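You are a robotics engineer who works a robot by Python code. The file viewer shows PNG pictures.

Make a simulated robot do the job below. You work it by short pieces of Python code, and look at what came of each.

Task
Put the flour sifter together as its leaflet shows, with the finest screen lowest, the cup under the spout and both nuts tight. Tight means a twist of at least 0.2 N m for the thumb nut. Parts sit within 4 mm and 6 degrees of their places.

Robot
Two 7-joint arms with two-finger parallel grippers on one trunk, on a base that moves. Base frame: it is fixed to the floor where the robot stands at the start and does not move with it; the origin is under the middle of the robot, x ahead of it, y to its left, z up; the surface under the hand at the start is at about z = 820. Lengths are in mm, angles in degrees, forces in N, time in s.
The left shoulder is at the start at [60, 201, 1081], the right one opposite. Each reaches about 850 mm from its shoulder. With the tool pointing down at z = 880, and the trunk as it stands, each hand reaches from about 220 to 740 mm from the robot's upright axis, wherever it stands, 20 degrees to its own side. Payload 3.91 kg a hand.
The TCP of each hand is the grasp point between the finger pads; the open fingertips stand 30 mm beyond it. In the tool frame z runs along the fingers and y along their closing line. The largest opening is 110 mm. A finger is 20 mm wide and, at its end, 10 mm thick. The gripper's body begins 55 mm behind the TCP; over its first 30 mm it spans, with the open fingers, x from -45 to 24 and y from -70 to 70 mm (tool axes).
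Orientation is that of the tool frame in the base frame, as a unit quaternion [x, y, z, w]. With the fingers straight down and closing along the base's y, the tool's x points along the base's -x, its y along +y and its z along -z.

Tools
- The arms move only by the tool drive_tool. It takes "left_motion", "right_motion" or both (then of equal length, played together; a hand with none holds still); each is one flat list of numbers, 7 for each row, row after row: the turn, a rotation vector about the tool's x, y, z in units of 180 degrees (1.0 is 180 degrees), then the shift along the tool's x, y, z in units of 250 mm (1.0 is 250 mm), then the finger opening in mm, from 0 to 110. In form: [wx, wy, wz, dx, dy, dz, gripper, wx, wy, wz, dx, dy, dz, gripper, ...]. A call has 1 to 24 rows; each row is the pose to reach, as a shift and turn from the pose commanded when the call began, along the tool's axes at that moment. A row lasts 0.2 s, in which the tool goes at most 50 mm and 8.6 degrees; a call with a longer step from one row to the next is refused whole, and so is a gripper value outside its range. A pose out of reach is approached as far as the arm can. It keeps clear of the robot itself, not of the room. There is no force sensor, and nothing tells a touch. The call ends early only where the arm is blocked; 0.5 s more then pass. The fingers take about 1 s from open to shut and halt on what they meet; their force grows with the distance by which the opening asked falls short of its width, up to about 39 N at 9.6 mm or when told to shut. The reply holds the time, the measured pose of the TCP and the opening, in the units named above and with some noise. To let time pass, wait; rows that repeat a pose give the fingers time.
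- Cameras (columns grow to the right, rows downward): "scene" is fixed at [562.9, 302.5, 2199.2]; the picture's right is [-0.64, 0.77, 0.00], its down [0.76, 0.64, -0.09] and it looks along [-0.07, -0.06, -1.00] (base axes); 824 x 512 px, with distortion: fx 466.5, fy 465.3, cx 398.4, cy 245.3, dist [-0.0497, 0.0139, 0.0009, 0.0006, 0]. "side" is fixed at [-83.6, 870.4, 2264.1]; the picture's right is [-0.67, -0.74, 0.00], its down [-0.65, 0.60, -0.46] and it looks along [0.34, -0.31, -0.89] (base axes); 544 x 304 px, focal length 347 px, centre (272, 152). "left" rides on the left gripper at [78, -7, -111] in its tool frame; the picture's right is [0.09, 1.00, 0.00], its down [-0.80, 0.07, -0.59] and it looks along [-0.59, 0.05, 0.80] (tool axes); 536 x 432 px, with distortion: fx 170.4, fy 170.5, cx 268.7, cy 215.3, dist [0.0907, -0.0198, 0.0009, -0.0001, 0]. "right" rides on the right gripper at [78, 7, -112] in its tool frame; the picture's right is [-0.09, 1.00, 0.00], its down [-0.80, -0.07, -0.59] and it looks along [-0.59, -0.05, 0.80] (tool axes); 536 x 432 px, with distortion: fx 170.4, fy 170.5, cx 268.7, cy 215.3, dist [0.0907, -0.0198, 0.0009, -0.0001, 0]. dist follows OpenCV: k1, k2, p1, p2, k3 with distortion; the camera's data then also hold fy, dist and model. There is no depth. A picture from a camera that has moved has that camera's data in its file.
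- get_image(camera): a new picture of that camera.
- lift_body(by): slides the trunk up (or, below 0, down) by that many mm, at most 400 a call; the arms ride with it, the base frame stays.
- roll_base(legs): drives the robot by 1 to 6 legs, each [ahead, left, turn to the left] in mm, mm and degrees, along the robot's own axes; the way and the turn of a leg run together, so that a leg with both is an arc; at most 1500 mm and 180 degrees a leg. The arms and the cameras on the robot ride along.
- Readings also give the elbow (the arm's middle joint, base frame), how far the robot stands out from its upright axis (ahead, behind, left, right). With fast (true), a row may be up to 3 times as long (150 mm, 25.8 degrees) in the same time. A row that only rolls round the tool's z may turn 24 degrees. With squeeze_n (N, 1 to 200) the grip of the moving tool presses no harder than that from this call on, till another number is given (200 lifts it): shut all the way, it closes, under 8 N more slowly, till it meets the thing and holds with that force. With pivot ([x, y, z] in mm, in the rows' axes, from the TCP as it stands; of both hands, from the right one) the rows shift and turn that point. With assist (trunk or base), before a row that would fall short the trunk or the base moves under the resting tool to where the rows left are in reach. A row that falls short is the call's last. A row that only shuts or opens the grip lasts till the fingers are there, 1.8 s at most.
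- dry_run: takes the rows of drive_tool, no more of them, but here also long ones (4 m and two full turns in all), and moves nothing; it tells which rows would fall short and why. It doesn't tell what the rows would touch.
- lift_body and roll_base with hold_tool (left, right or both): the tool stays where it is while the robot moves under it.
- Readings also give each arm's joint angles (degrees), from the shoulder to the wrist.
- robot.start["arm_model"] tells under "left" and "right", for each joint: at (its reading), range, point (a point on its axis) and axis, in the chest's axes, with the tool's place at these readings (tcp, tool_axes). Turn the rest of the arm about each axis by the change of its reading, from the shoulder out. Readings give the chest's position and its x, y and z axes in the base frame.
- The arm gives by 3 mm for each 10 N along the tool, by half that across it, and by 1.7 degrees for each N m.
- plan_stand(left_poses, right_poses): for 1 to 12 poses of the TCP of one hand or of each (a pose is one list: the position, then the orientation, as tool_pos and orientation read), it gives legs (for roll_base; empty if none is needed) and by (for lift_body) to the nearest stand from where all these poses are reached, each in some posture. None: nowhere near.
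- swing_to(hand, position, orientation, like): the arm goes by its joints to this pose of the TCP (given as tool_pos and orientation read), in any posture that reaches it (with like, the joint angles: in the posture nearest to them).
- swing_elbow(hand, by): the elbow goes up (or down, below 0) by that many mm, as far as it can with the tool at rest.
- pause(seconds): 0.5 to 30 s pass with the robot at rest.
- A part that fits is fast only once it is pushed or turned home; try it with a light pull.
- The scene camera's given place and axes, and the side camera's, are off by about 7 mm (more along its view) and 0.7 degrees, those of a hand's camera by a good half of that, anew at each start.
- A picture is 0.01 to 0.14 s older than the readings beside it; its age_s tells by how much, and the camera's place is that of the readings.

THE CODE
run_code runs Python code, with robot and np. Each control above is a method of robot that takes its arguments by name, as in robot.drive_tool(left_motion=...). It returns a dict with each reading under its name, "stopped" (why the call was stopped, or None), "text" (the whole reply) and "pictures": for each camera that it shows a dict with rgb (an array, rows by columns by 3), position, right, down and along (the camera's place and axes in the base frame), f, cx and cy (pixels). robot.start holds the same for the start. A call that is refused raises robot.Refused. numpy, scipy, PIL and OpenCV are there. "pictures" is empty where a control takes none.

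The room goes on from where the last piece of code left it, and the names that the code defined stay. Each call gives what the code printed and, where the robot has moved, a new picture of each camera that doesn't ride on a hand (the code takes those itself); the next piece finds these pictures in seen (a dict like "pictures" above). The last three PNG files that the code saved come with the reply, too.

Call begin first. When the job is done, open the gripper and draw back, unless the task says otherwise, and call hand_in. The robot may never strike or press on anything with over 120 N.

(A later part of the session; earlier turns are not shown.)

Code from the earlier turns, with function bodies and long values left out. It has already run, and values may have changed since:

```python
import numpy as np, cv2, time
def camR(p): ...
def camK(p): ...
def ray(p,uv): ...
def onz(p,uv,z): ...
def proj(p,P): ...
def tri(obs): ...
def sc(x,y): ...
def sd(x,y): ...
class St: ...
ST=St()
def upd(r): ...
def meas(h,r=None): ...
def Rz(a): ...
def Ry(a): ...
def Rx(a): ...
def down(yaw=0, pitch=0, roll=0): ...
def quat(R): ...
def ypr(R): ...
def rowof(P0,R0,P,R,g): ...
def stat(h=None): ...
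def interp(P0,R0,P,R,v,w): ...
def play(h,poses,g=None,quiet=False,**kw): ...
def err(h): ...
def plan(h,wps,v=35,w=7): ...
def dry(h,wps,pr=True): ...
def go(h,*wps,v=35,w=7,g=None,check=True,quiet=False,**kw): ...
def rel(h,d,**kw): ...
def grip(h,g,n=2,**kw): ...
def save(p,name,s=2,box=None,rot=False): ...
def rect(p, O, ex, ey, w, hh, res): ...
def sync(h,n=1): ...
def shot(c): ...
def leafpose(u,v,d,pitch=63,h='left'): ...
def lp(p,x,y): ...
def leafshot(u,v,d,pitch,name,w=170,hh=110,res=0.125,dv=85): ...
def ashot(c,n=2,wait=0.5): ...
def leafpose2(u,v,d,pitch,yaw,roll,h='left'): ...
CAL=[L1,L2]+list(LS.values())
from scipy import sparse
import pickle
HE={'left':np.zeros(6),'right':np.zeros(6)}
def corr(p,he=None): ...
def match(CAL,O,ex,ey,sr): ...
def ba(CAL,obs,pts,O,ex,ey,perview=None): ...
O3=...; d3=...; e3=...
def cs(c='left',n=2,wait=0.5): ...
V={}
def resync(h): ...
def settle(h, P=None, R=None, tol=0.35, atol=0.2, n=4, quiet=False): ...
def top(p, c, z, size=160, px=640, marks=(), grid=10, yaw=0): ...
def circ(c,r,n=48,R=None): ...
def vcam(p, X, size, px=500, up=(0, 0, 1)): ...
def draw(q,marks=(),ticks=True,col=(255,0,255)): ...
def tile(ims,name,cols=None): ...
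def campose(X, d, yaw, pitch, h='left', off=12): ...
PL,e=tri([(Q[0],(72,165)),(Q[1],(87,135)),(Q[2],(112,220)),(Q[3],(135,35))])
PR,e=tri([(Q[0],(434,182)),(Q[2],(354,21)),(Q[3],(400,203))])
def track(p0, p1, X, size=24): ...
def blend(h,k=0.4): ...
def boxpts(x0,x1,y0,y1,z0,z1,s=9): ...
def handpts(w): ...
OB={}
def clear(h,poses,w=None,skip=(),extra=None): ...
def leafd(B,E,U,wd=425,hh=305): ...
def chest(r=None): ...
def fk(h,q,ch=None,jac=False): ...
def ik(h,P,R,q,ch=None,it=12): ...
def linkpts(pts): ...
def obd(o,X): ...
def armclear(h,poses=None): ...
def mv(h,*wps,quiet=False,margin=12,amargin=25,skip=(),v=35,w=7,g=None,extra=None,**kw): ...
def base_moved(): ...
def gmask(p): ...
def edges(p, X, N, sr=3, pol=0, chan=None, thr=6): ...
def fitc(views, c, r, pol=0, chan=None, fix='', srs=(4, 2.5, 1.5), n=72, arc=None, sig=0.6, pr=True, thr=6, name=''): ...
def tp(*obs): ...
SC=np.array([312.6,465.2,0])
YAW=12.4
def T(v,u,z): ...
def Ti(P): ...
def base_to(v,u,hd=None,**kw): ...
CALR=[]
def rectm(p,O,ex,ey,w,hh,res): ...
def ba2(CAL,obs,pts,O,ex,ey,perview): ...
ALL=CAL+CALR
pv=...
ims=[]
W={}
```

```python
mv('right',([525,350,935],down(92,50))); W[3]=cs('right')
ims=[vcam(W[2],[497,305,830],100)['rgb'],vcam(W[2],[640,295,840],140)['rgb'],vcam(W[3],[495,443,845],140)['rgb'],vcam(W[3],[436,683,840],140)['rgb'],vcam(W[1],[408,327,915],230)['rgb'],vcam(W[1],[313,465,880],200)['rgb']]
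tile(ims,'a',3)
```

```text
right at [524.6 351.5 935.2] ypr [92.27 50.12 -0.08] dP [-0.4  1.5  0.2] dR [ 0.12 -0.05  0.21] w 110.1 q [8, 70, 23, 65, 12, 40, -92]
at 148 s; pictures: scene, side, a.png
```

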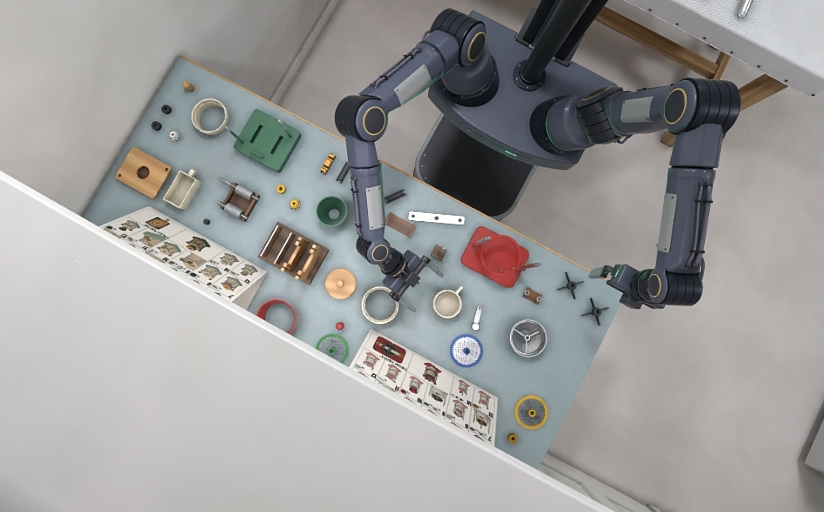

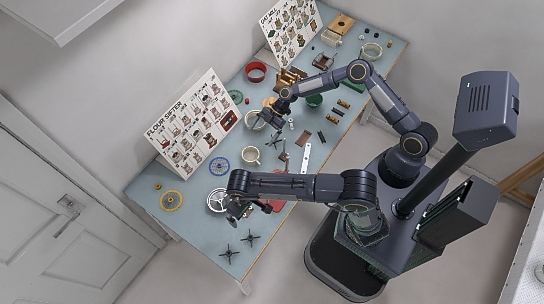

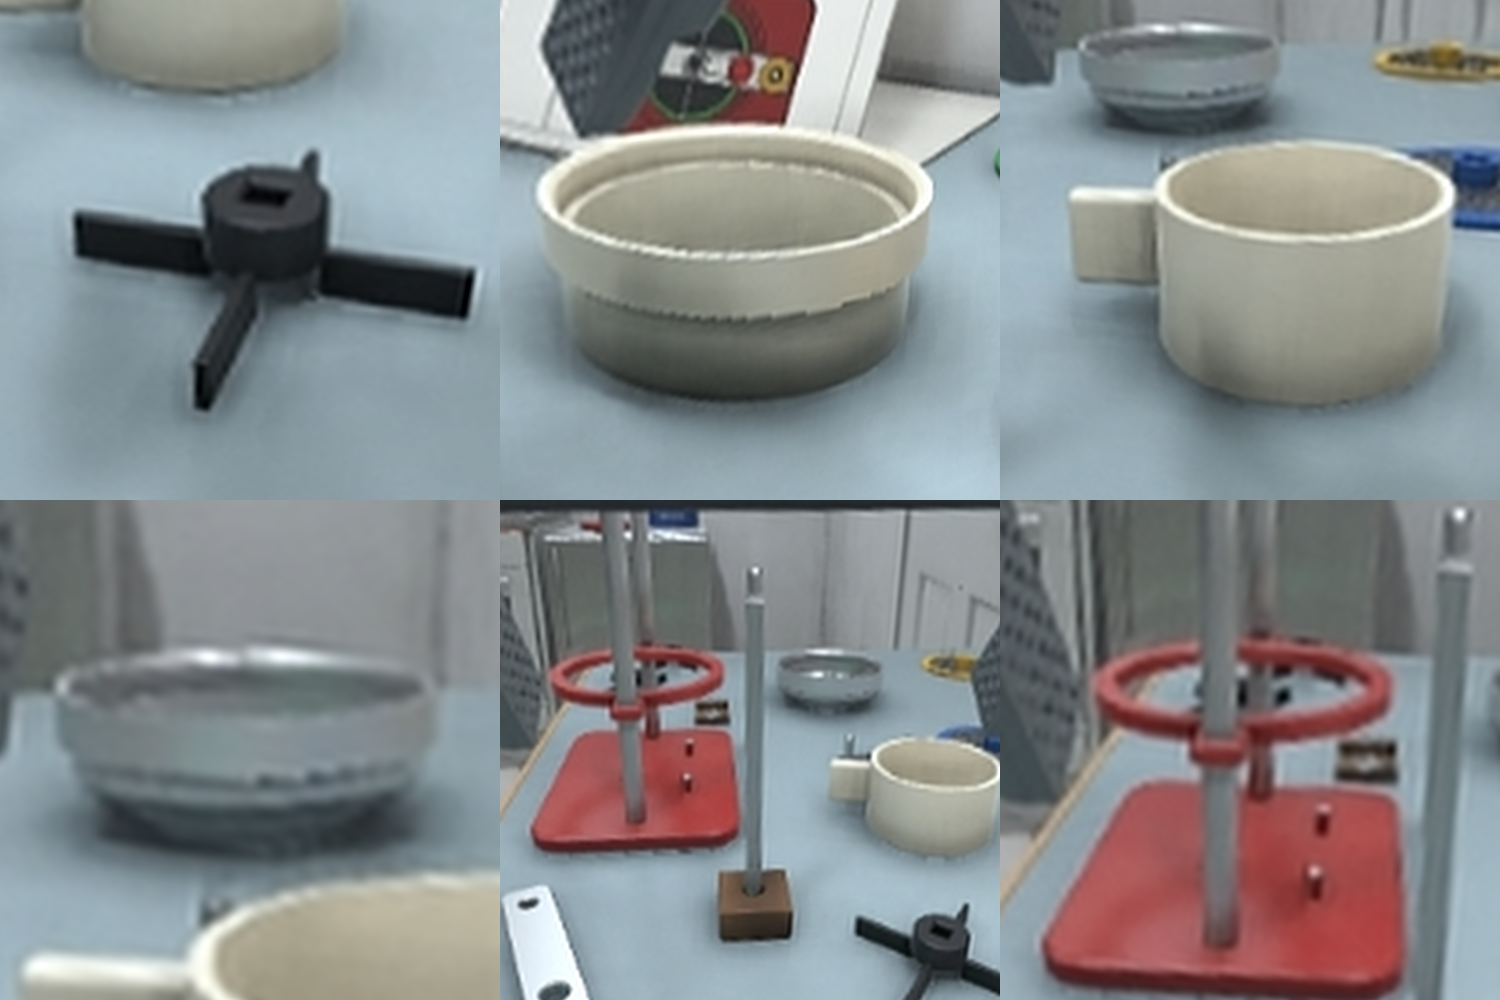

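```python
side=[W[1],W[2],W[3]]
cup,rc=fitc([V[i] for i in (0,1,2,3,6,10)]+side,[511,443,868],40,name='cup outer',srs=(3,2,1.2),arc=(80,180),pol=1)
fitc([V[i] for i in (0,1,2,3,6,10)]+side,cup,37,pol=-1,name='cup inner',srs=(1.5,1))
fitc([W[0]]+side,[cup[0],cup[1],820],40,name='cup bottom',srs=(3,2,1.2),arc=(0,60),pol=1,fix='r')
rg,rr=fitc([V[0],V[1],W[0],W[2],W[1]],[638,295,862],53,name='ring rim',srs=(4,2,1.2),arc=(80,180),pol=1)
fitc([V[0],V[1],W[0],W[2],W[1]],rg,rr-3,name='ring rim inner',srs=(1.5,1),pol=-1)
fitc([W[0],W[2],W[1]],rg-[0,0,14],rr,name='ring shoulder',srs=(3,1.5),pol=1,arc=(0,70),fix='r')
fitc([W[0],W[2],W[1]],[rg[0],rg[1],820],48.5,name='ring bottom',srs=(3,1.5),arc=(0,70))
fun,rf=fitc([V[i] for i in (0,1,8,9,10)]+[W[3],W[1]],[436,683,856],53,name='funnel outer',srs=(2,1.2),arc=(80,180))
ho,rh=fitc([V[i] for i in (1,2,3,4,5,10)]+[W[0],W[1]],[312.6,465,911],58,name='holder outer',srs=(2,1.2),arc=(90,180),thr=4,chan=[1,-1,0],pol=1)
fitc([W[0],W[1]],ho-[0,0,6],58,name='holder bottom',srs=(2,1.2),arc=(0,70),thr=4,fix='r')
def sidev(p,c,w,z0,z1,px=3.5,marks=()):
    # vertical plane through c, facing the camera; with a z scale
    d=np.array([c[0],c[1],0])-np.array(p['position'])*[1,1,0]; d/=np.linalg.norm(d); ex=np.array([d[1],-d[0],0])
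    O=np.array([c[0],c[1],z1])-ex*w/2; a=rect(p,O,ex,np.array([0,0,-1.]),w-1e-6,z1-z0-1e-6,1/px).copy()
    for z in range(int(np.ceil(z0/10))*10,int(z1)+1,10):
        y=int(round((z1-z)*px)); cv2.line(a,(0,y),(10,y),(255,0,0),1); cv2.putText(a,str(z),(12,y+4),0,0.4,(200,0,0),1,cv2.LINE_AA)
    for k in range(-int(w/20),int(w/20)+1):
        x=int(round((w/2+k*10)*px)); cv2.line(a,(x,0),(x,16 if k==0 else 8),(255,0,0),1); cv2.line(a,(x,a.shape[0]-(16 if k==0 else 8)),(x,a.shape[0]),(255,0,0),1)
    for m in marks:
        for X in np.atleast_2d(m):
            o=np.array(p['position']); v=X-o; Y=o+v*((O-o)@d)/(v@d)
            cv2.circle(a,(int(round((Y-O)@ex*px*8)),int(round((z1-Y[2])*px*8))),9,(255,0,255),-1,cv2.LINE_AA,3)
    return a
tile([sidev(W[3],cup,150,795,895,4.5),sidev(W[3],fun,150,795,895,4.5),sidev(W[2],rg,150,795,895,4.5),sidev(W[1],ho,150,815,915,4.5)],'a',2)
```

```text
cup outer c [510.76 443.   865.65] D 80.2 n [39, 40, 40, 32, 40, 40, 40, 40, 40] med 0.07 off 1.2
cup inner c [510.67 442.93 865.35] D 72.5 n [42, 72, 72, 72, 72, 72, 71, 70, 71] med 0.14 off 2.5
cup bottom c [509.06 445.51 820.69] D 80.0 n [19, 15, 24, 18] med 0.08 off 0.6
ring rim c [639.18 298.24 859.56] D 106.3 n [40, 11, 40, 33, 39] med 0.08 off 1.2
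ring rim inner c [639.34 298.13 857.65] D 98.0 n [69, 26, 70, 70, 67] med 0.14 off 1.5
ring shoulder c [645.16 304.45 839.61] D 106.3 n [28, 24, 26] med 0.19 off 1.8
ring bottom c [635.62 294.7  821.22] D 94.0 n [22, 27, 25] med 0.07 off 0.9
funnel outer c [435.92 683.46 856.11] D 102.3 n [11, 39, 31, 37, 24, 36, 40] med 0.11 off 1.3
holder outer c [312.28 464.81 910.22] D 116.2 n [1, 25, 25, 26, 32, 28, 30, 31] med 0.08 off 1.5
holder bottom c [311.85 462.51 902.95] D 116.0 n [24, 23] med 0.06 off 0.5
at 148 s; pictures: a.png
```

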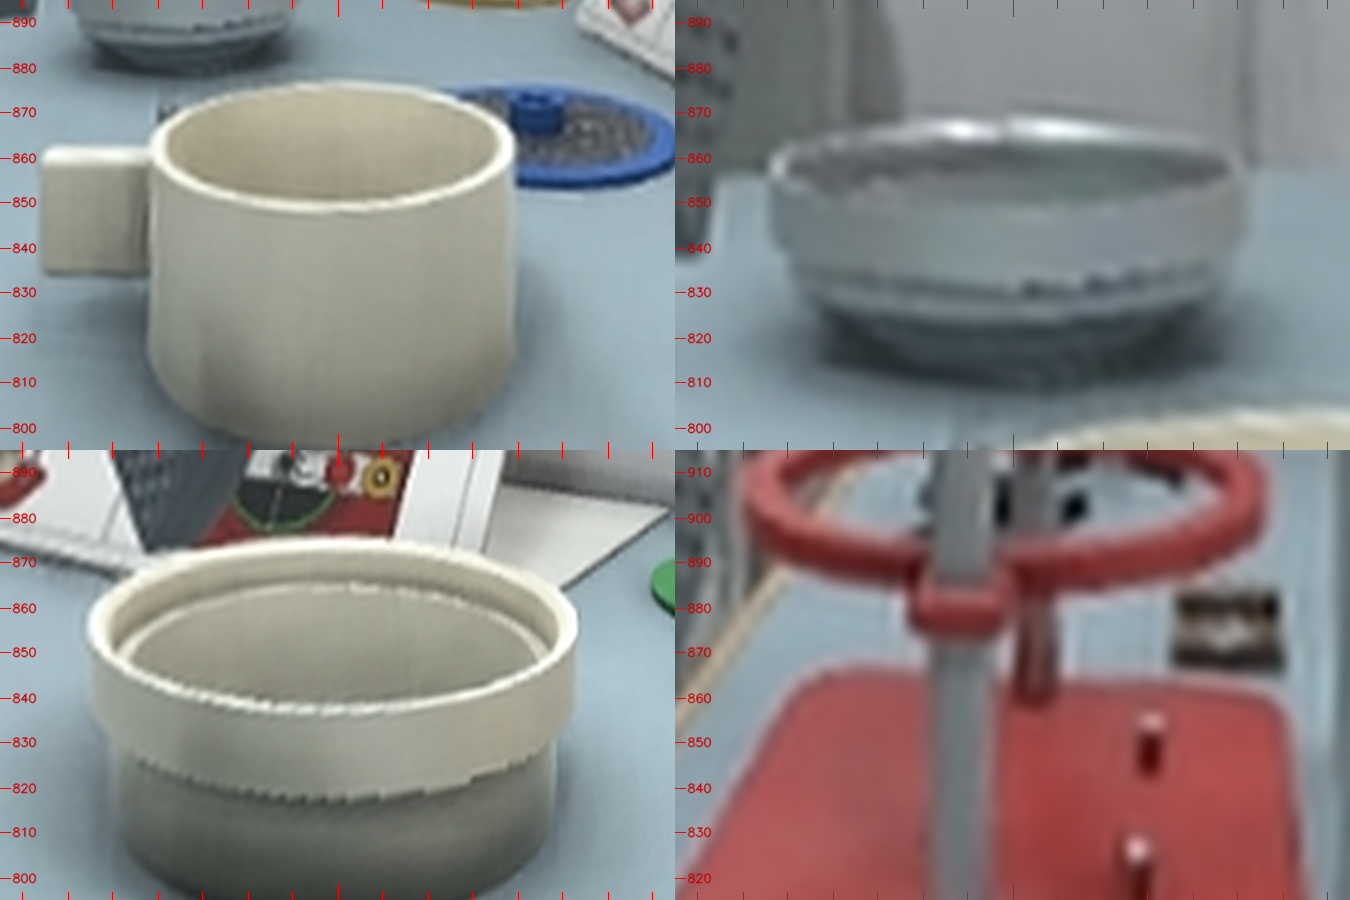

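```python
Q=[vcam(V[i],ho-[0,0,40],200,480) for i in (3,4,5,10)]
ho0=np.array([312.58,465.02,911.03]); Q=[vcam(V[i],ho0-[0,0,40],200,480) for i in (3,4,5,10)]
q1=vcam(W[1],[313,465,880],200)
p1=tp((Q[0],(169,201)),(Q[1],(141,262)),(Q[2],(229,174)),(q1,(323,305))); print(Ti(p1))
p2=tp((Q[0],(304,191)),(Q[1],(236,171)),(Q[2],(336,252)),(q1,(315,370))); print(Ti(p2))
mv('right',([470,220,1020],down(92,50)))
mv('right',(T(-40,-230,1050),down(85,62))); W[4]=cs('right')
tile([sidev(W[1],PR,80,810,1080,3.2),sidev(W[4],PR,80,810,1080,3.2),sidev(W[4],PL,80,810,1080,3.2),sidev(W[1],[408,327],80,810,1080,3.2),sidev(W[2],[408,327],80,810,1080,3.2)],'a')
```

```text
[335.18 501.19 844.94] 2.4
[ 29.79  30.3  844.94]
[348.99 441.33 843.63] 4.0
[ 30.42 -31.13 843.63]
right at [ 471.1  218.6 1019.9] ypr [92.1  50.05 -0.08] dP [ 1.1 -1.4 -0.1] dR [ 0.05 -0.05  0.03] w 110.1 q [23, 47, 27, 89, 16, 43, -98]
right at [ 323.8  233.1 1051. ] ypr [85.21 61.96 -0.06] dP [0.88 1.12 1.  ] dR [-0.05 -0.02  0.16] w 110.1 q [48, 40, 54, 126, 36, 17, -116]
at 153 s; pictures: scene, side, a.png
```

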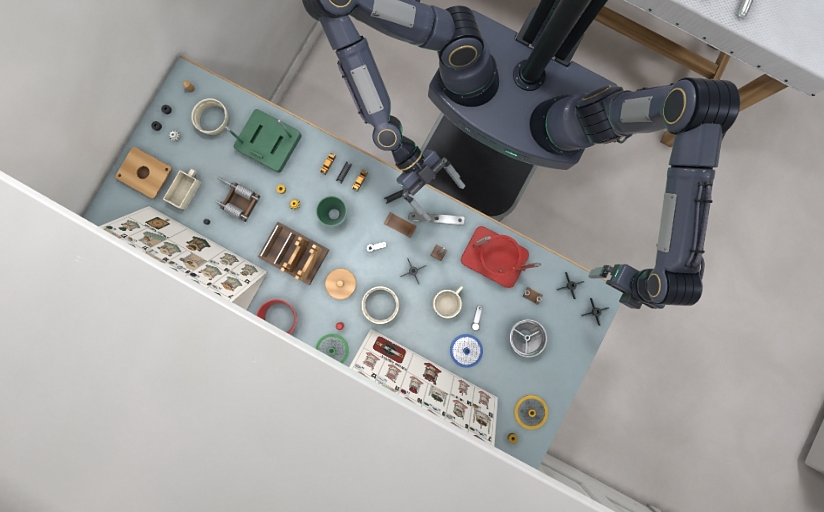

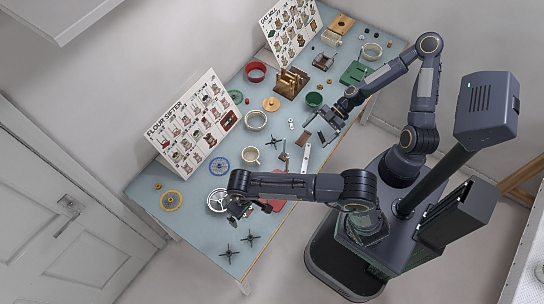

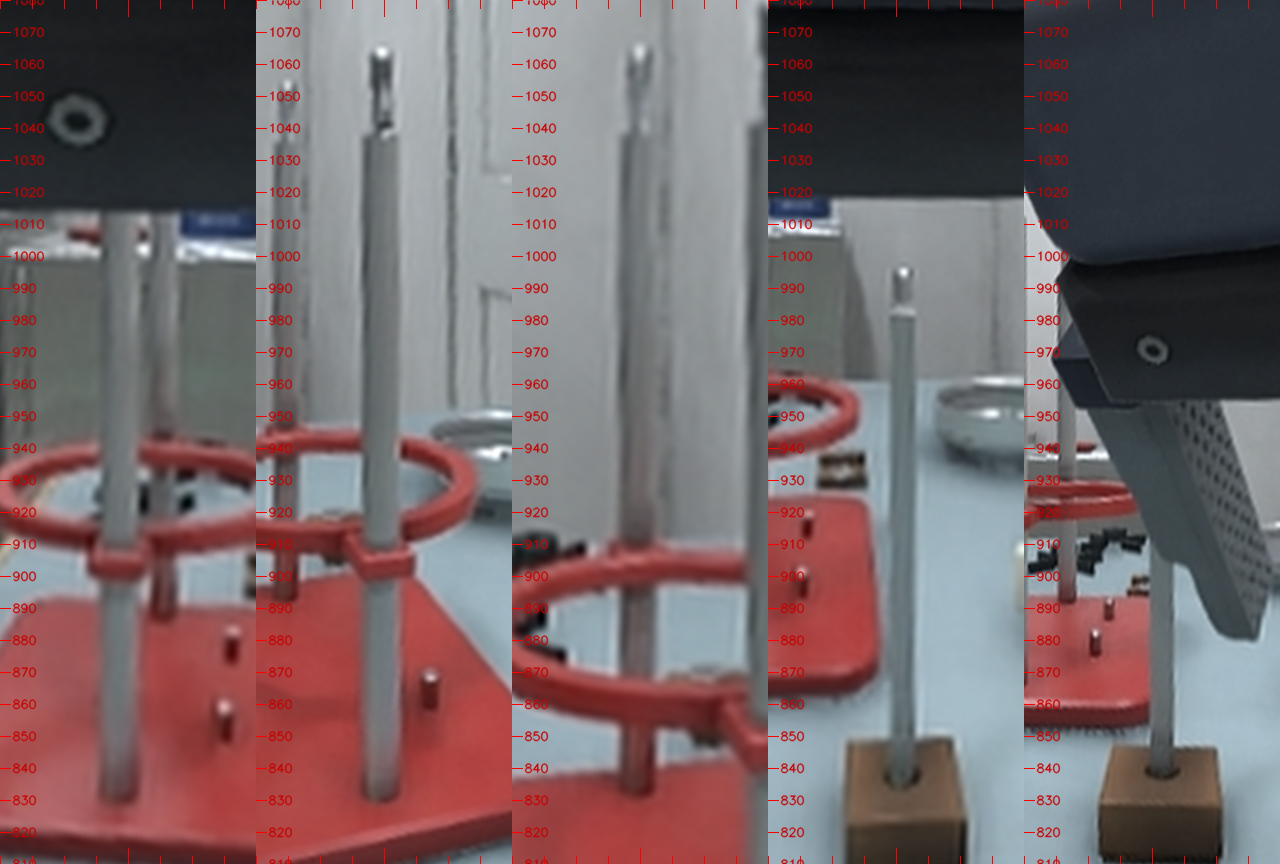

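```python
OB['shaft']=(410,327,8,998)
mv('right',(T(0,-300,1010),down(100,45)))
mv('left',([380,560,1130],down(0,0)),([470,450,1130],down(0,0)),g=40)
mv('left',([456,443,930],down(0,0)),margin=10)
a=cs()
c2,_=fitc([a],cup,40,fix='zr',pol=1,arc=(70,180),srs=(2.5,1.2))
b=cs('right',wait=0)
P,R=a['tool']
tile([top(a,[480,443],861,140,600,marks=[circ(cup,40)]),draw(vcam(b,P+[0,0,-50],200,600),[P+np.array([[10,20,30],[-10,20,30],[10,-20,30],[-10,-20,30]])@R.T])],'a')
```

```text
right at [ 375.3  170.9 1011.1] ypr [99.76 44.91  0.18] dP [-1.72 -1.3   1.1 ] dR [-0.11  0.11 -0.11] w 110.1 q [31, 36, 29, 107, 12, 42, -104]
left at [ 471.5  450.7 1132.4] ypr [0.   0.11 0.  ] dP [1.5 0.7 2.4] dR [ 0.   -0.11  0.  ] w 39.6 q [-32, 52, -41, 55, 12, 82, -10]
left at [453.2 443.7 930.1] ypr [ 0.   -0.11  0.  ] dP [-2.8  0.7  0.1] dR [0.   0.11 0.  ] w 39.6 q [-29, 64, -38, 73, 17, 53, -14]
 c [508.6  443.27 865.65] D 80.0 n [6] med 0.02 off 0.0
at 161 s; pictures: scene, side, a.png
```

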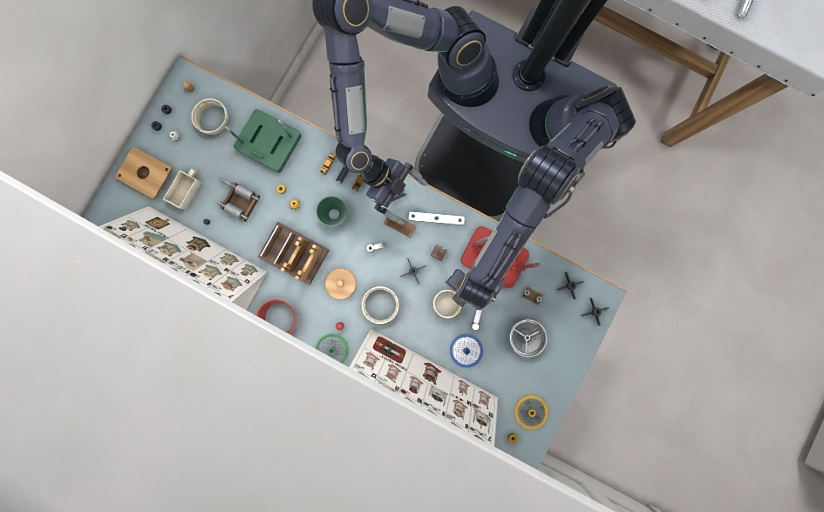

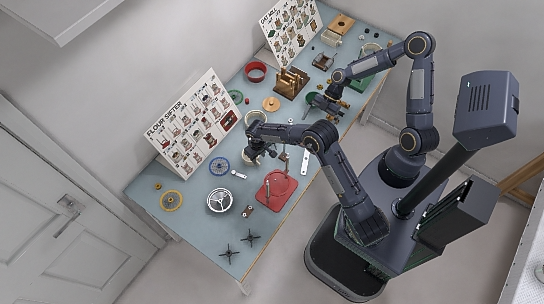

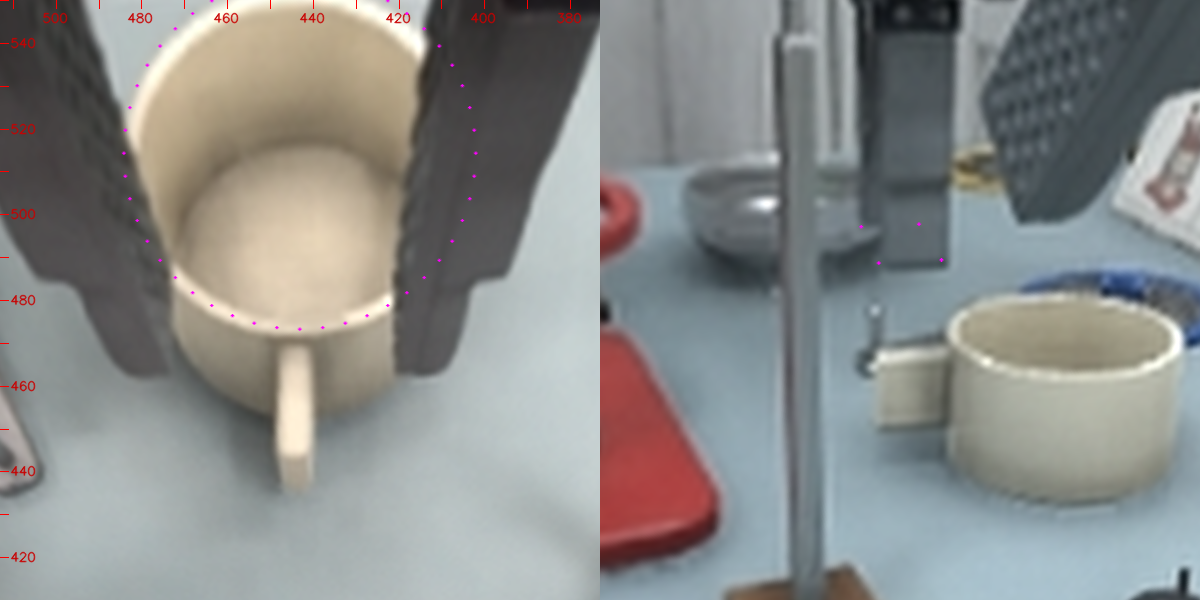

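```python
print(ST.cmd['left'][0])
mv('left',([454.5,444,868],down(-1,0)),skip=('cup','handle'),margin=8,v=15)
grip('left',0,n=1); 
upd(robot.pause(seconds=0.5)); err('left')
G_cup=ST.cmd['left']
rel('left',[0,0,25],v=8)
a=cs(); b=cs('right',wait=0); P,R=a['tool']
c2,_=fitc([a],cup+[0,0,25],40,fix='zr',pol=1,arc=(50,180),srs=(3,1.2)); print('cup in tool',R.T@(c2-P))
tile([top(a,[480,443],890,140,600,marks=[circ(c2,40)]),sidev(b,[480,443],150,815,965,4)],'a')
```

```text
[454.88 443.28 930.04]
left at [454.5 445.1 867.4] ypr [-0.92 -0.34  0.11] dP [ 0.   1.1 -0.6] dR [0.12 0.34 0.08] w 39.6 q [-25, 71, -35, 72, 18, 47, -15]
  arm clearance now (37, 'postR')
left at [454.3 445.1 868.8] ypr [-1.03 -0.11 -0.23] dP [-0.2   0.66  1.04] dR [-0.28 -0.02 -0.06] w 7.1 q [-24, 71, -35, 72, 18, 47, -15]
left at [454.4 445.1 868.8] ypr [-1.15 -0.11 -0.12] dP [-0.1   0.66  1.04] dR [-0.16 -0.02 -0.18] w 7.1 q [-24, 71, -35, 72, 18, 47, -15]
left at [456.9 444.3 892.6] ypr [-1.15 -0.11 -0.12] dP [ 2.4  -0.14 -0.16] dR [-0.16 -0.02 -0.18] w 7.1 q [-26, 68, -35, 72, 17, 50, -15]
Traceback (most recent call last):
  File "code34", line 9, in <module>
    c2,_=fitc([a],cup+[0,0,25],40,fix='zr',pol=1,arc=(50,180),srs=(3,1.2)); print('cup in tool',R.T@(c2-P))
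         ~~~~^^^^^^^^^^^^^^^^^^^^^^^^^^^^^^^^^^^^^^^^^^^^^^^^^^^^^^^^^^^^^
ValueError: need at least one array to concatenate
at 166 s; pictures: scene, side
```

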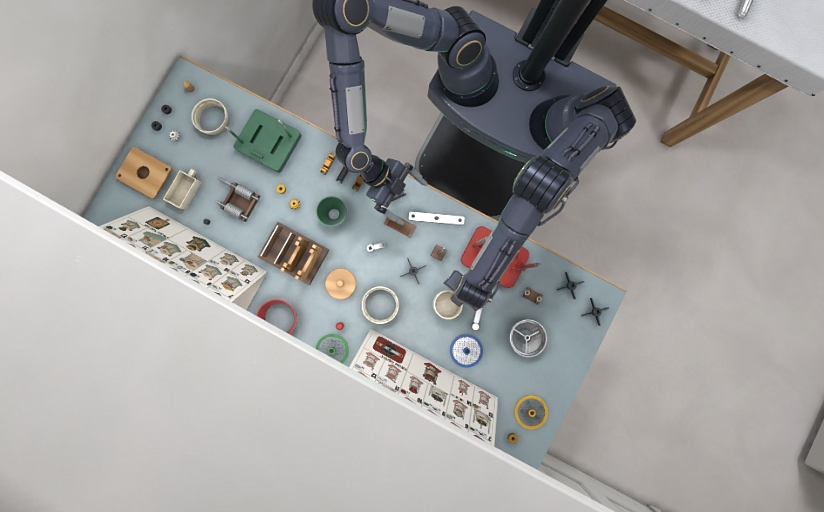

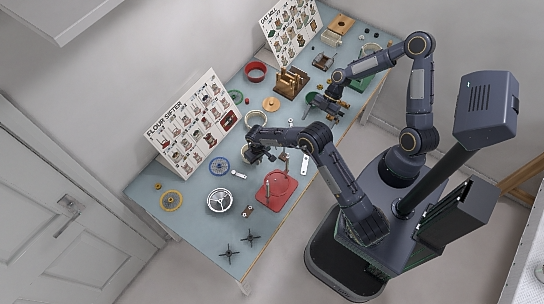

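```python
tile([vcam(a,P+[20,0,-20],150,600)['rgb'],sidev(b,[480,443],150,815,965,4)],'a')
```

```text
at 166 s; pictures: a.png
```

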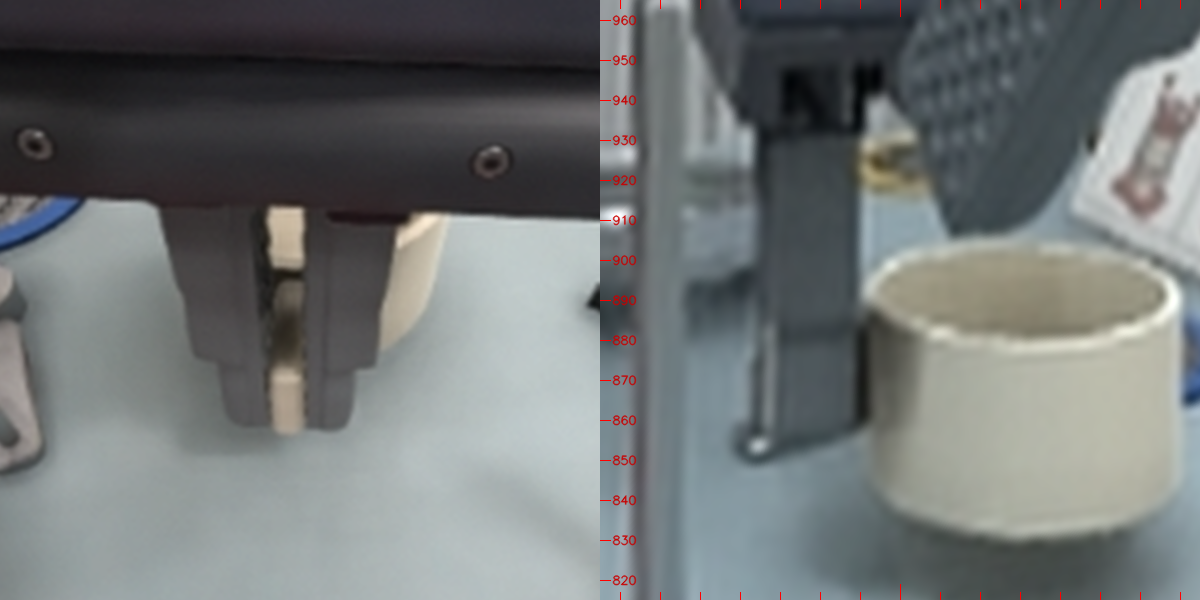

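```python
del OB['cup'],OB['handle']
OB['stand']=lambda X:(lambda Y:np.max([np.abs(Y[:,0])-66,np.abs(Y[:,1])-88,X[:,2]-833],0))((X-SC)@Rz(YAW))
def ringob(c,r0,r1,z0,z1):
    def f(X):
        r=np.hypot(X[:,0]-c[0],X[:,1]-c[1]); a=np.maximum(r0-r,r-r1); b=np.maximum(z0-X[:,2],X[:,2]-z1)
        return np.where((a>0)&(b>0),np.hypot(a,b),np.maximum(a,b))
    return f
OB['holder']=ringob(SC,50,58,904,911)
cupx=np.vstack([circ([-56,0,z],40,24) for z in (3,25,48)])
mv('left',[456,444,1135],(T(-165,0,1135),down(YAW)),extra=cupx,v=25)
mv('left',T(-165,0,900),extra=cupx,v=25)
a=cs(); b=cs('right',wait=0)
tile([vcam(a,T(-100,0,860),250,600)['rgb'],sidev(b,T(-60,0,0),240,810,1050,2.5)],'a')
```

```text
left at [ 151.   428.9 1133.3] ypr [12.4   0.09 -0.24] dP [-0.45 -0.87 -1.7 ] dR [-0.22 -0.14  0.  ] w 7.1 q [-84, -10, -54, 125, -26, 73, 42]
Traceback (most recent call last):
  File "code36", line 12, in <module>
    mv('left',T(-165,0,900),extra=cupx,v=25)
    ~~^^^^^^^^^^^^^^^^^^^^^^^^^^^^^^^^^^^^^^
RuntimeError: clearance [(11.0, 'holder'), (19.0, 'stand'), (32.0, 'table')]
at 172 s; pictures: scene, side
```

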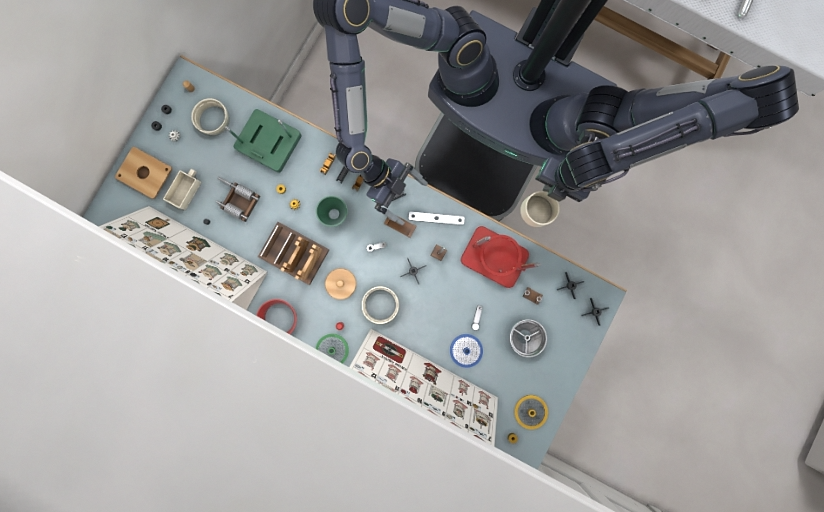

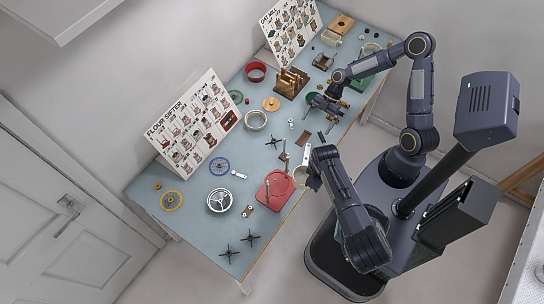

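```python
mv('left',T(-165,0,886),extra=cupx,v=20,margin=4)
a=cs(); b=cs('right',wait=0)
tile([vcam(a,T(-100,0,860),250,600)['rgb'],sidev(b,T(-60,0,0),240,810,1050,2.5)],'a')
```

```text
left at [153.1 427.3 886. ] ypr [12.4  -0.01 -0.11] dP [ 1.65 -2.47  0.  ] dR [-0.03  0.04  0.  ] w 7.1 q [-30, 45, -29, 140, 8, 2, 1]
at 176 s; pictures: scene, side, a.png
```

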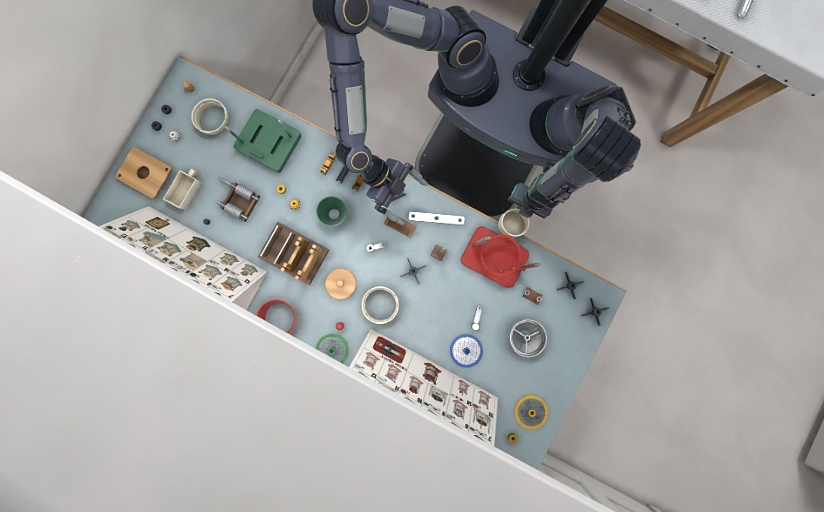

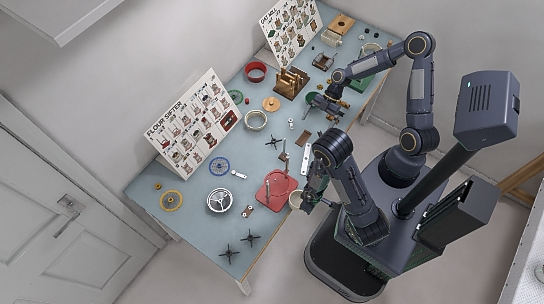

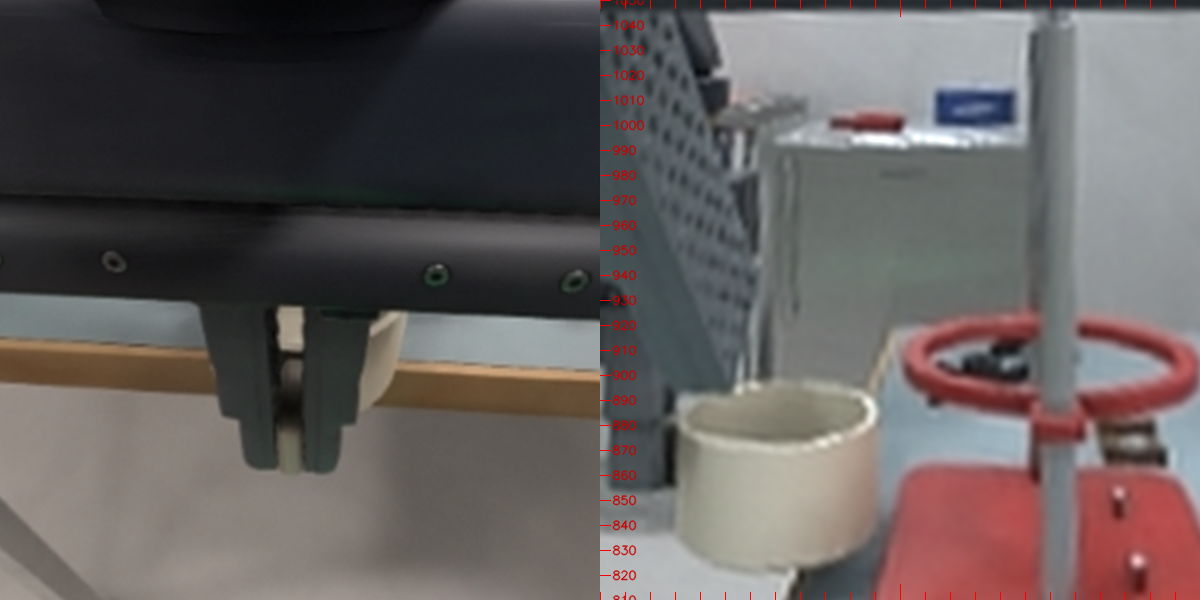

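```python
mv('left',T(-75,0,885),extra=cupx,v=10,margin=3)
b=cs('right',wait=0); im1=sidev(b,T(-20,0,0),180,810,960,3.5)
go('left',T(-75,0,880),v=2); 
grip('left',30,n=2)
b=cs('right'); a=cs(wait=0)
tile([im1,sidev(b,T(-20,0,0),180,810,960,3.5)],'a')
```

```text
left at [240.4 449.1 886.3] ypr [12.4  -0.01 -0.11] dP [1.05 0.01 1.3 ] dR [-0.02  0.03  0.  ] w 7.1 q [-28, 47, -30, 122, 6, 16, 0]
  arm clearance now (42, 'postR')
left at [238.7 449.6 881.8] ypr [12.52 -0.    0.  ] dP [-0.65  0.51  1.8 ] dR [0.1  0.03 0.11] w 7.1 q [-27, 48, -30, 123, 6, 15, 0]
left at [239.1 449.9 879.2] ypr [12.52 -0.11  0.01] dP [-0.25  0.81 -0.8 ] dR [0.09 0.14 0.11] w 30.1 q [-27, 48, -30, 122, 6, 15, 0]
at 181 s; pictures: scene, side, a.png
```

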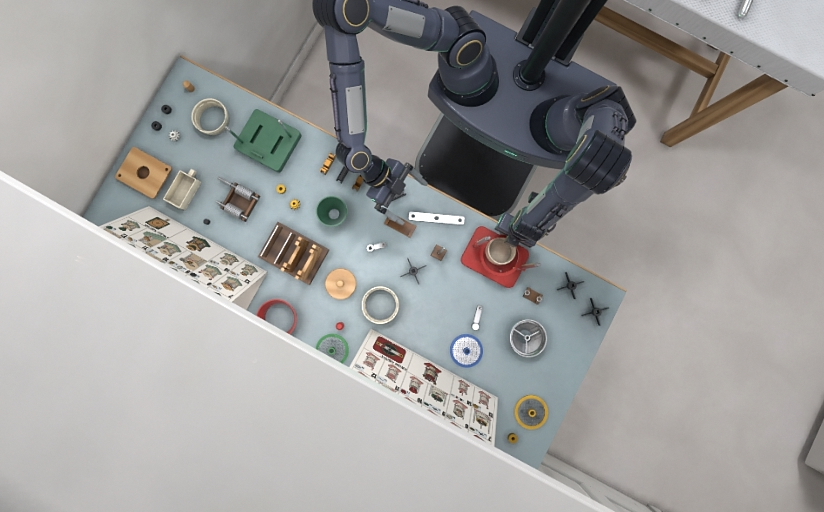

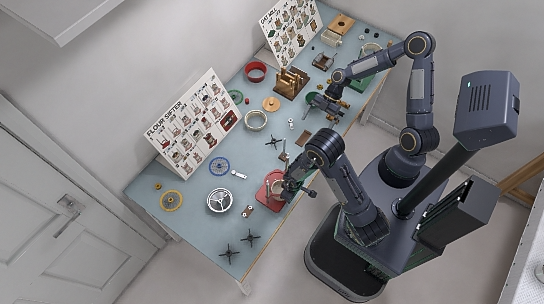

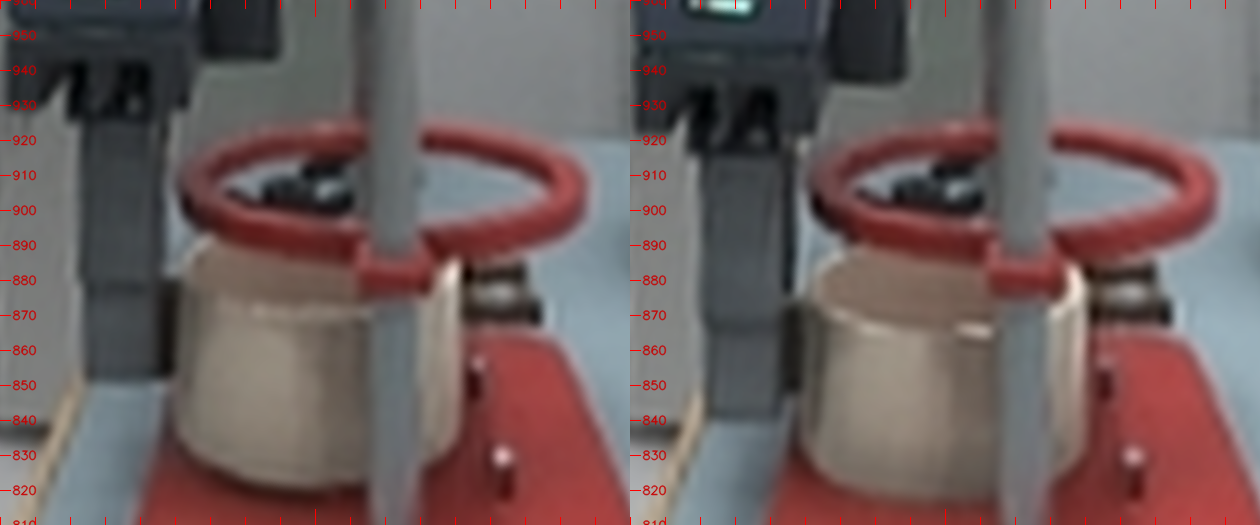

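```python
def tcp(X,R,d=20,dx=0): return np.array(X,float)-R[:,2]*d-R[:,0]*dx
Rp=down(YAW,35)
mv('left',T(-90,0,882),(tcp(T(-90,0,862),Rp),Rp),margin=5,v=10,w=5)
mv('left',(tcp(T(-76.5,0,860),Rp),Rp),margin=5,v=6)
a=cs(); b=cs('right',wait=0)
c2,_=fitc([a,b],T(-19,0,877),40,fix='r',pol=1,arc=(0,180),srs=(3,1.5)); print(Ti(c2))
tile([draw(vcam(a,T(-40,0,860),150,525),[circ(c2,40)]),sidev(b,T(-20,0,0),180,810,960,3.5,marks=[circ(c2,40)])],'a')
```

```text
left at [211.2 444.7 877.9] ypr [12.32 34.78  0.23] dP [-2.3   1.29 -0.48] dR [0.14 0.26 0.05] w 30.1 q [-24, 59, -24, 146, 8, -54, 5]
left at [227.3 446.2 876.1] ypr [12.64 34.98 -0.37] dP [ 0.62 -0.11 -0.28] dR [-0.3  -0.04  0.03] w 30.1 q [-24, 58, -24, 144, 7, -51, 5]
 c [292.57 460.35 878.73] D 80.0 n [9, 56] med 0.17 off 0.4
[-20.6   -0.44 878.73]
at 186 s; pictures: scene, side, a.png
```

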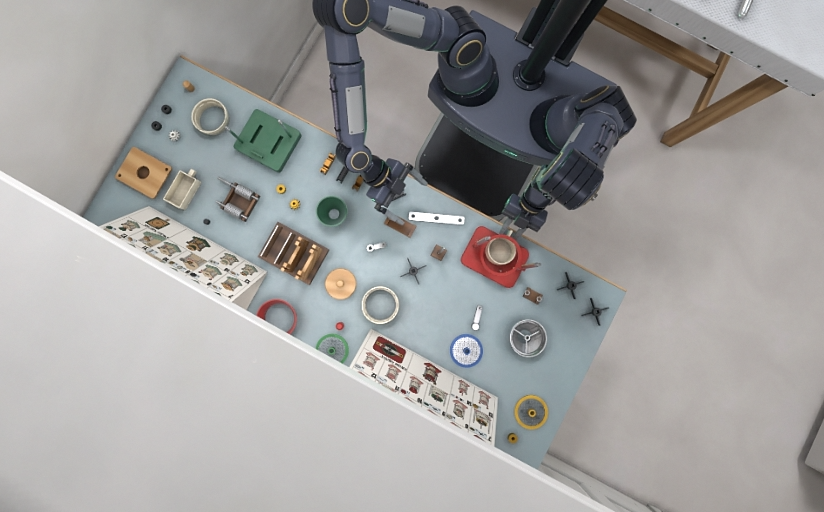

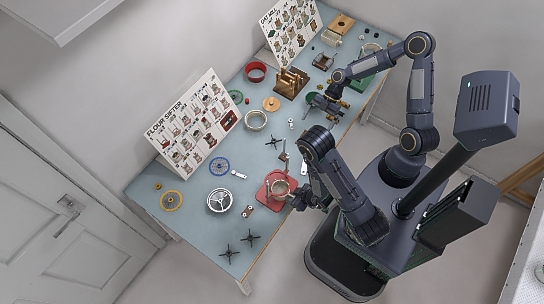

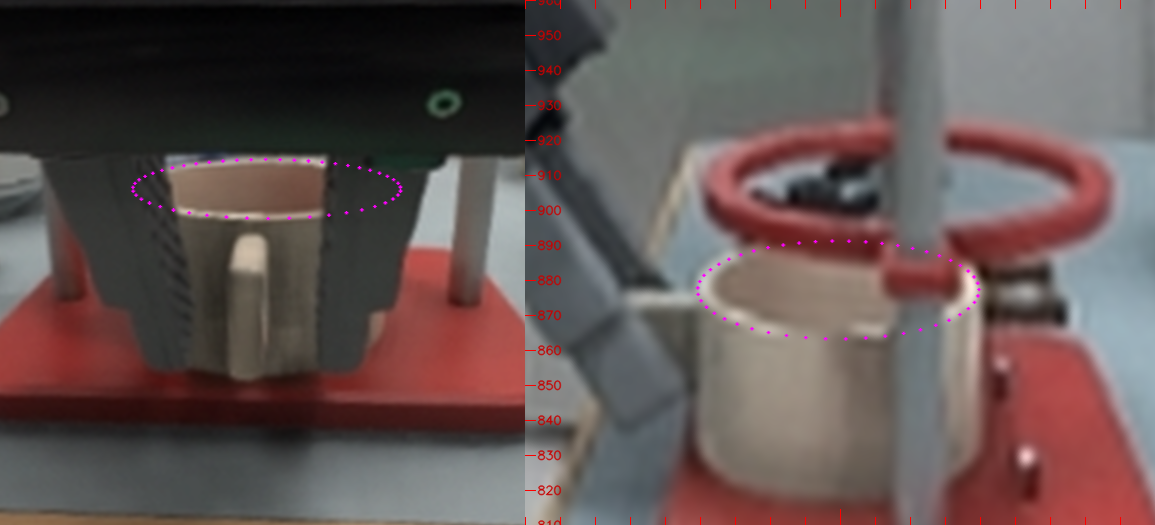

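```python
grip('left',0,n=1)
ev=Rz(YAW)[:,0]; eu=Rz(YAW)[:,1]; ez=np.array([0,0,1.])
rel('left',ez*0.7,v=2,quiet=True)
rel('left',ev*19.4,v=2.5)
rel('left',-ez*0.7,v=2,quiet=True)
grip('left',30,n=2)
a=cs(); b=cs('right',wait=0)
mv('left',ST.cmd['left'][0]-ev*30,margin=3,v=8)
mv('left',(T(-110,0,950),down(YAW,10)),(T(-110,0,1130),down(YAW,0)),(T(40,0,1130),down(YAW,0)),g=110,margin=8)
V[11]=cs()
c2,_=fitc([V[11],b],T(0,0,878),40,fix='r',pol=1,arc=(0,180),srs=(2,1.5)); print(Ti(c2))
h2,_=fitc([V[11],b],ho,58,fix='r',srs=(2,1.2),arc=(90,180),thr=4,chan=[1,-1,0],pol=1); print(Ti(h2))
tile([top(V[11],SC,878,200,525),sidev(b,T(0,0,0),180,810,960,3.5)],'a')
```

```text
left at [226.7 445.6 877.9] ypr [12.52 35.12  0.01] dP [-0.23 -0.67  1.63] dR [ 0.16 -0.1   0.11] w 7.1 q [-24, 58, -24, 144, 8, -51, 5]
left at [245.1 449.4 877.3] ypr [12.38 35.13  0.05] dP [-0.78 -1.03  0.33] dR [ 0.19 -0.1   0.01] w 7.0 q [-24, 57, -25, 141, 7, -46, 4]
left at [245.6 450.9 876.2] ypr [12.52 35.12  0.01] dP [-0.28  0.47 -0.07] dR [ 0.16 -0.1   0.11] w 30.3 q [-24, 57, -25, 141, 7, -47, 4]
left at [219.  442.3 876.4] ypr [12.52 35.12  0.01] dP [ 2.42 -1.69  0.13] dR [ 0.16 -0.1   0.11] w 30.3 q [-24, 59, -23, 146, 8, -53, 5]
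left at [ 351.9  475.9 1128.4] ypr [12.17  0.34 -0.04] dP [ 0.23  2.11 -1.6 ] dR [ 0.04 -0.34 -0.23] w 110.3 q [-51, 38, -60, 88, 13, 70, -6]
 c [312.58 465.23 879.35] D 80.0 n [72, 57] med 0.09 off 0.5
[ -0.01   0.04 879.35]
 c [312.25 464.91 911.56] D 116.0 n [22, 35] med 0.13 off 0.2
[ -0.41  -0.21 911.56]
at 197 s; pictures: scene, side, a.png
```

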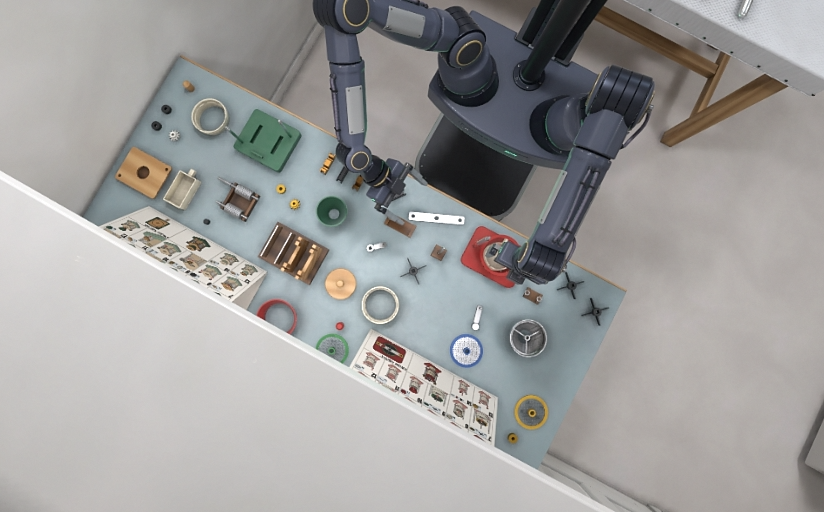

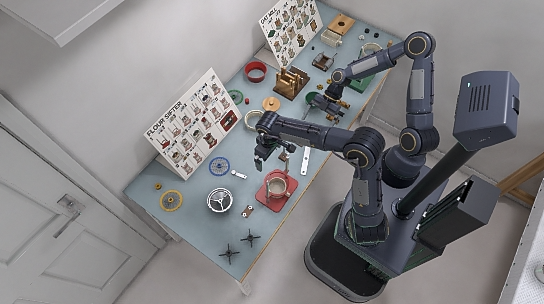

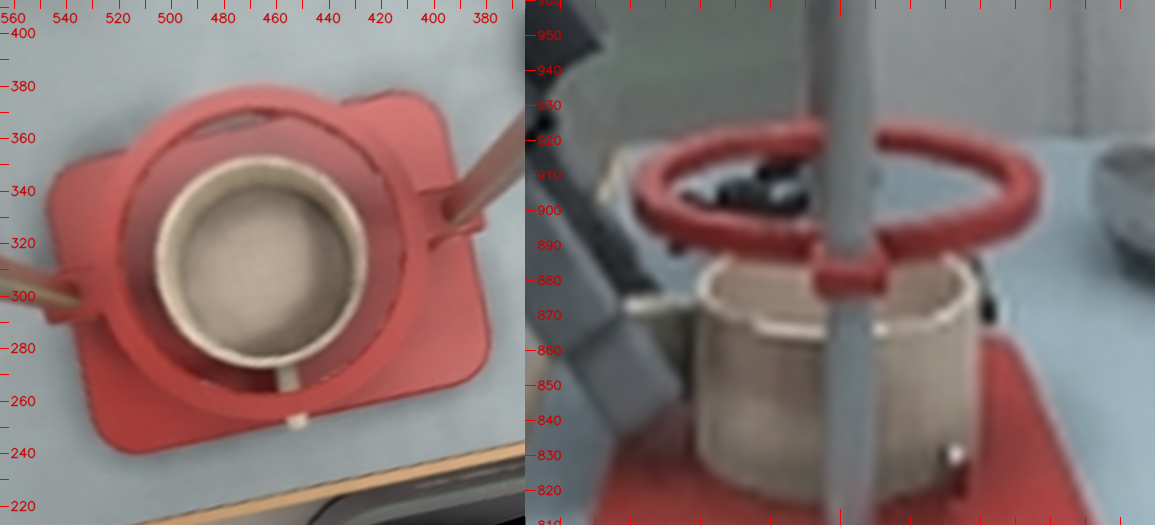

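```python
OB['cup']=(SC[0],SC[1],41,879); OB['funnel']=(436,683,54,859); OB['washers']=(326,622,32,850)
mv('left',([400,650,1130],down(-20,0)),([440,670,930],down(-20,0))); V[12]=cs()
mv('left',([430,670,915],down(-80,15))); V[13]=cs()
mv('left',([430,680,915],down(30,30))); V[14]=cs()
fv=[V[12],V[13],V[14]]
fun,rf=fitc(fv,[436,683,858],53,name='funnel outer',srs=(2.5,1.2),arc=(70,180))
tile([draw(vcam(p,fun-[0,0,10],130,480),[circ(fun,rf)]) for p in fv],'a')
```

```text
left at [438.  669.8 931.9] ypr [-19.92  -0.     0.  ] dP [-2.  -0.2  1.9] dR [0.   0.   0.08] w 110.3 q [-4, 62, -40, 59, 18, 61, -55]
left at [429.5 669.1 915.2] ypr [-79.76  14.76  -0.1 ] dP [-0.5 -0.9  0.2] dR [0.22 0.14 0.21] w 110.3 q [11, 60, -20, 55, 13, 65, -118]
left at [431.  682.  917.3] ypr [29.85 30.14  0.13] dP [1.  2.  2.3] dR [ 0.17 -0.07 -0.09] w 110.3 q [-9, 55, -41, 89, 52, 12, -42]
  arm clearance now (39, 'postL')
funnel outer c [436.42 682.82 858.23] D 102.4 n [30, 38, 42] med 0.08 off 1.1
at 210 s; pictures: scene, side, a.png
```

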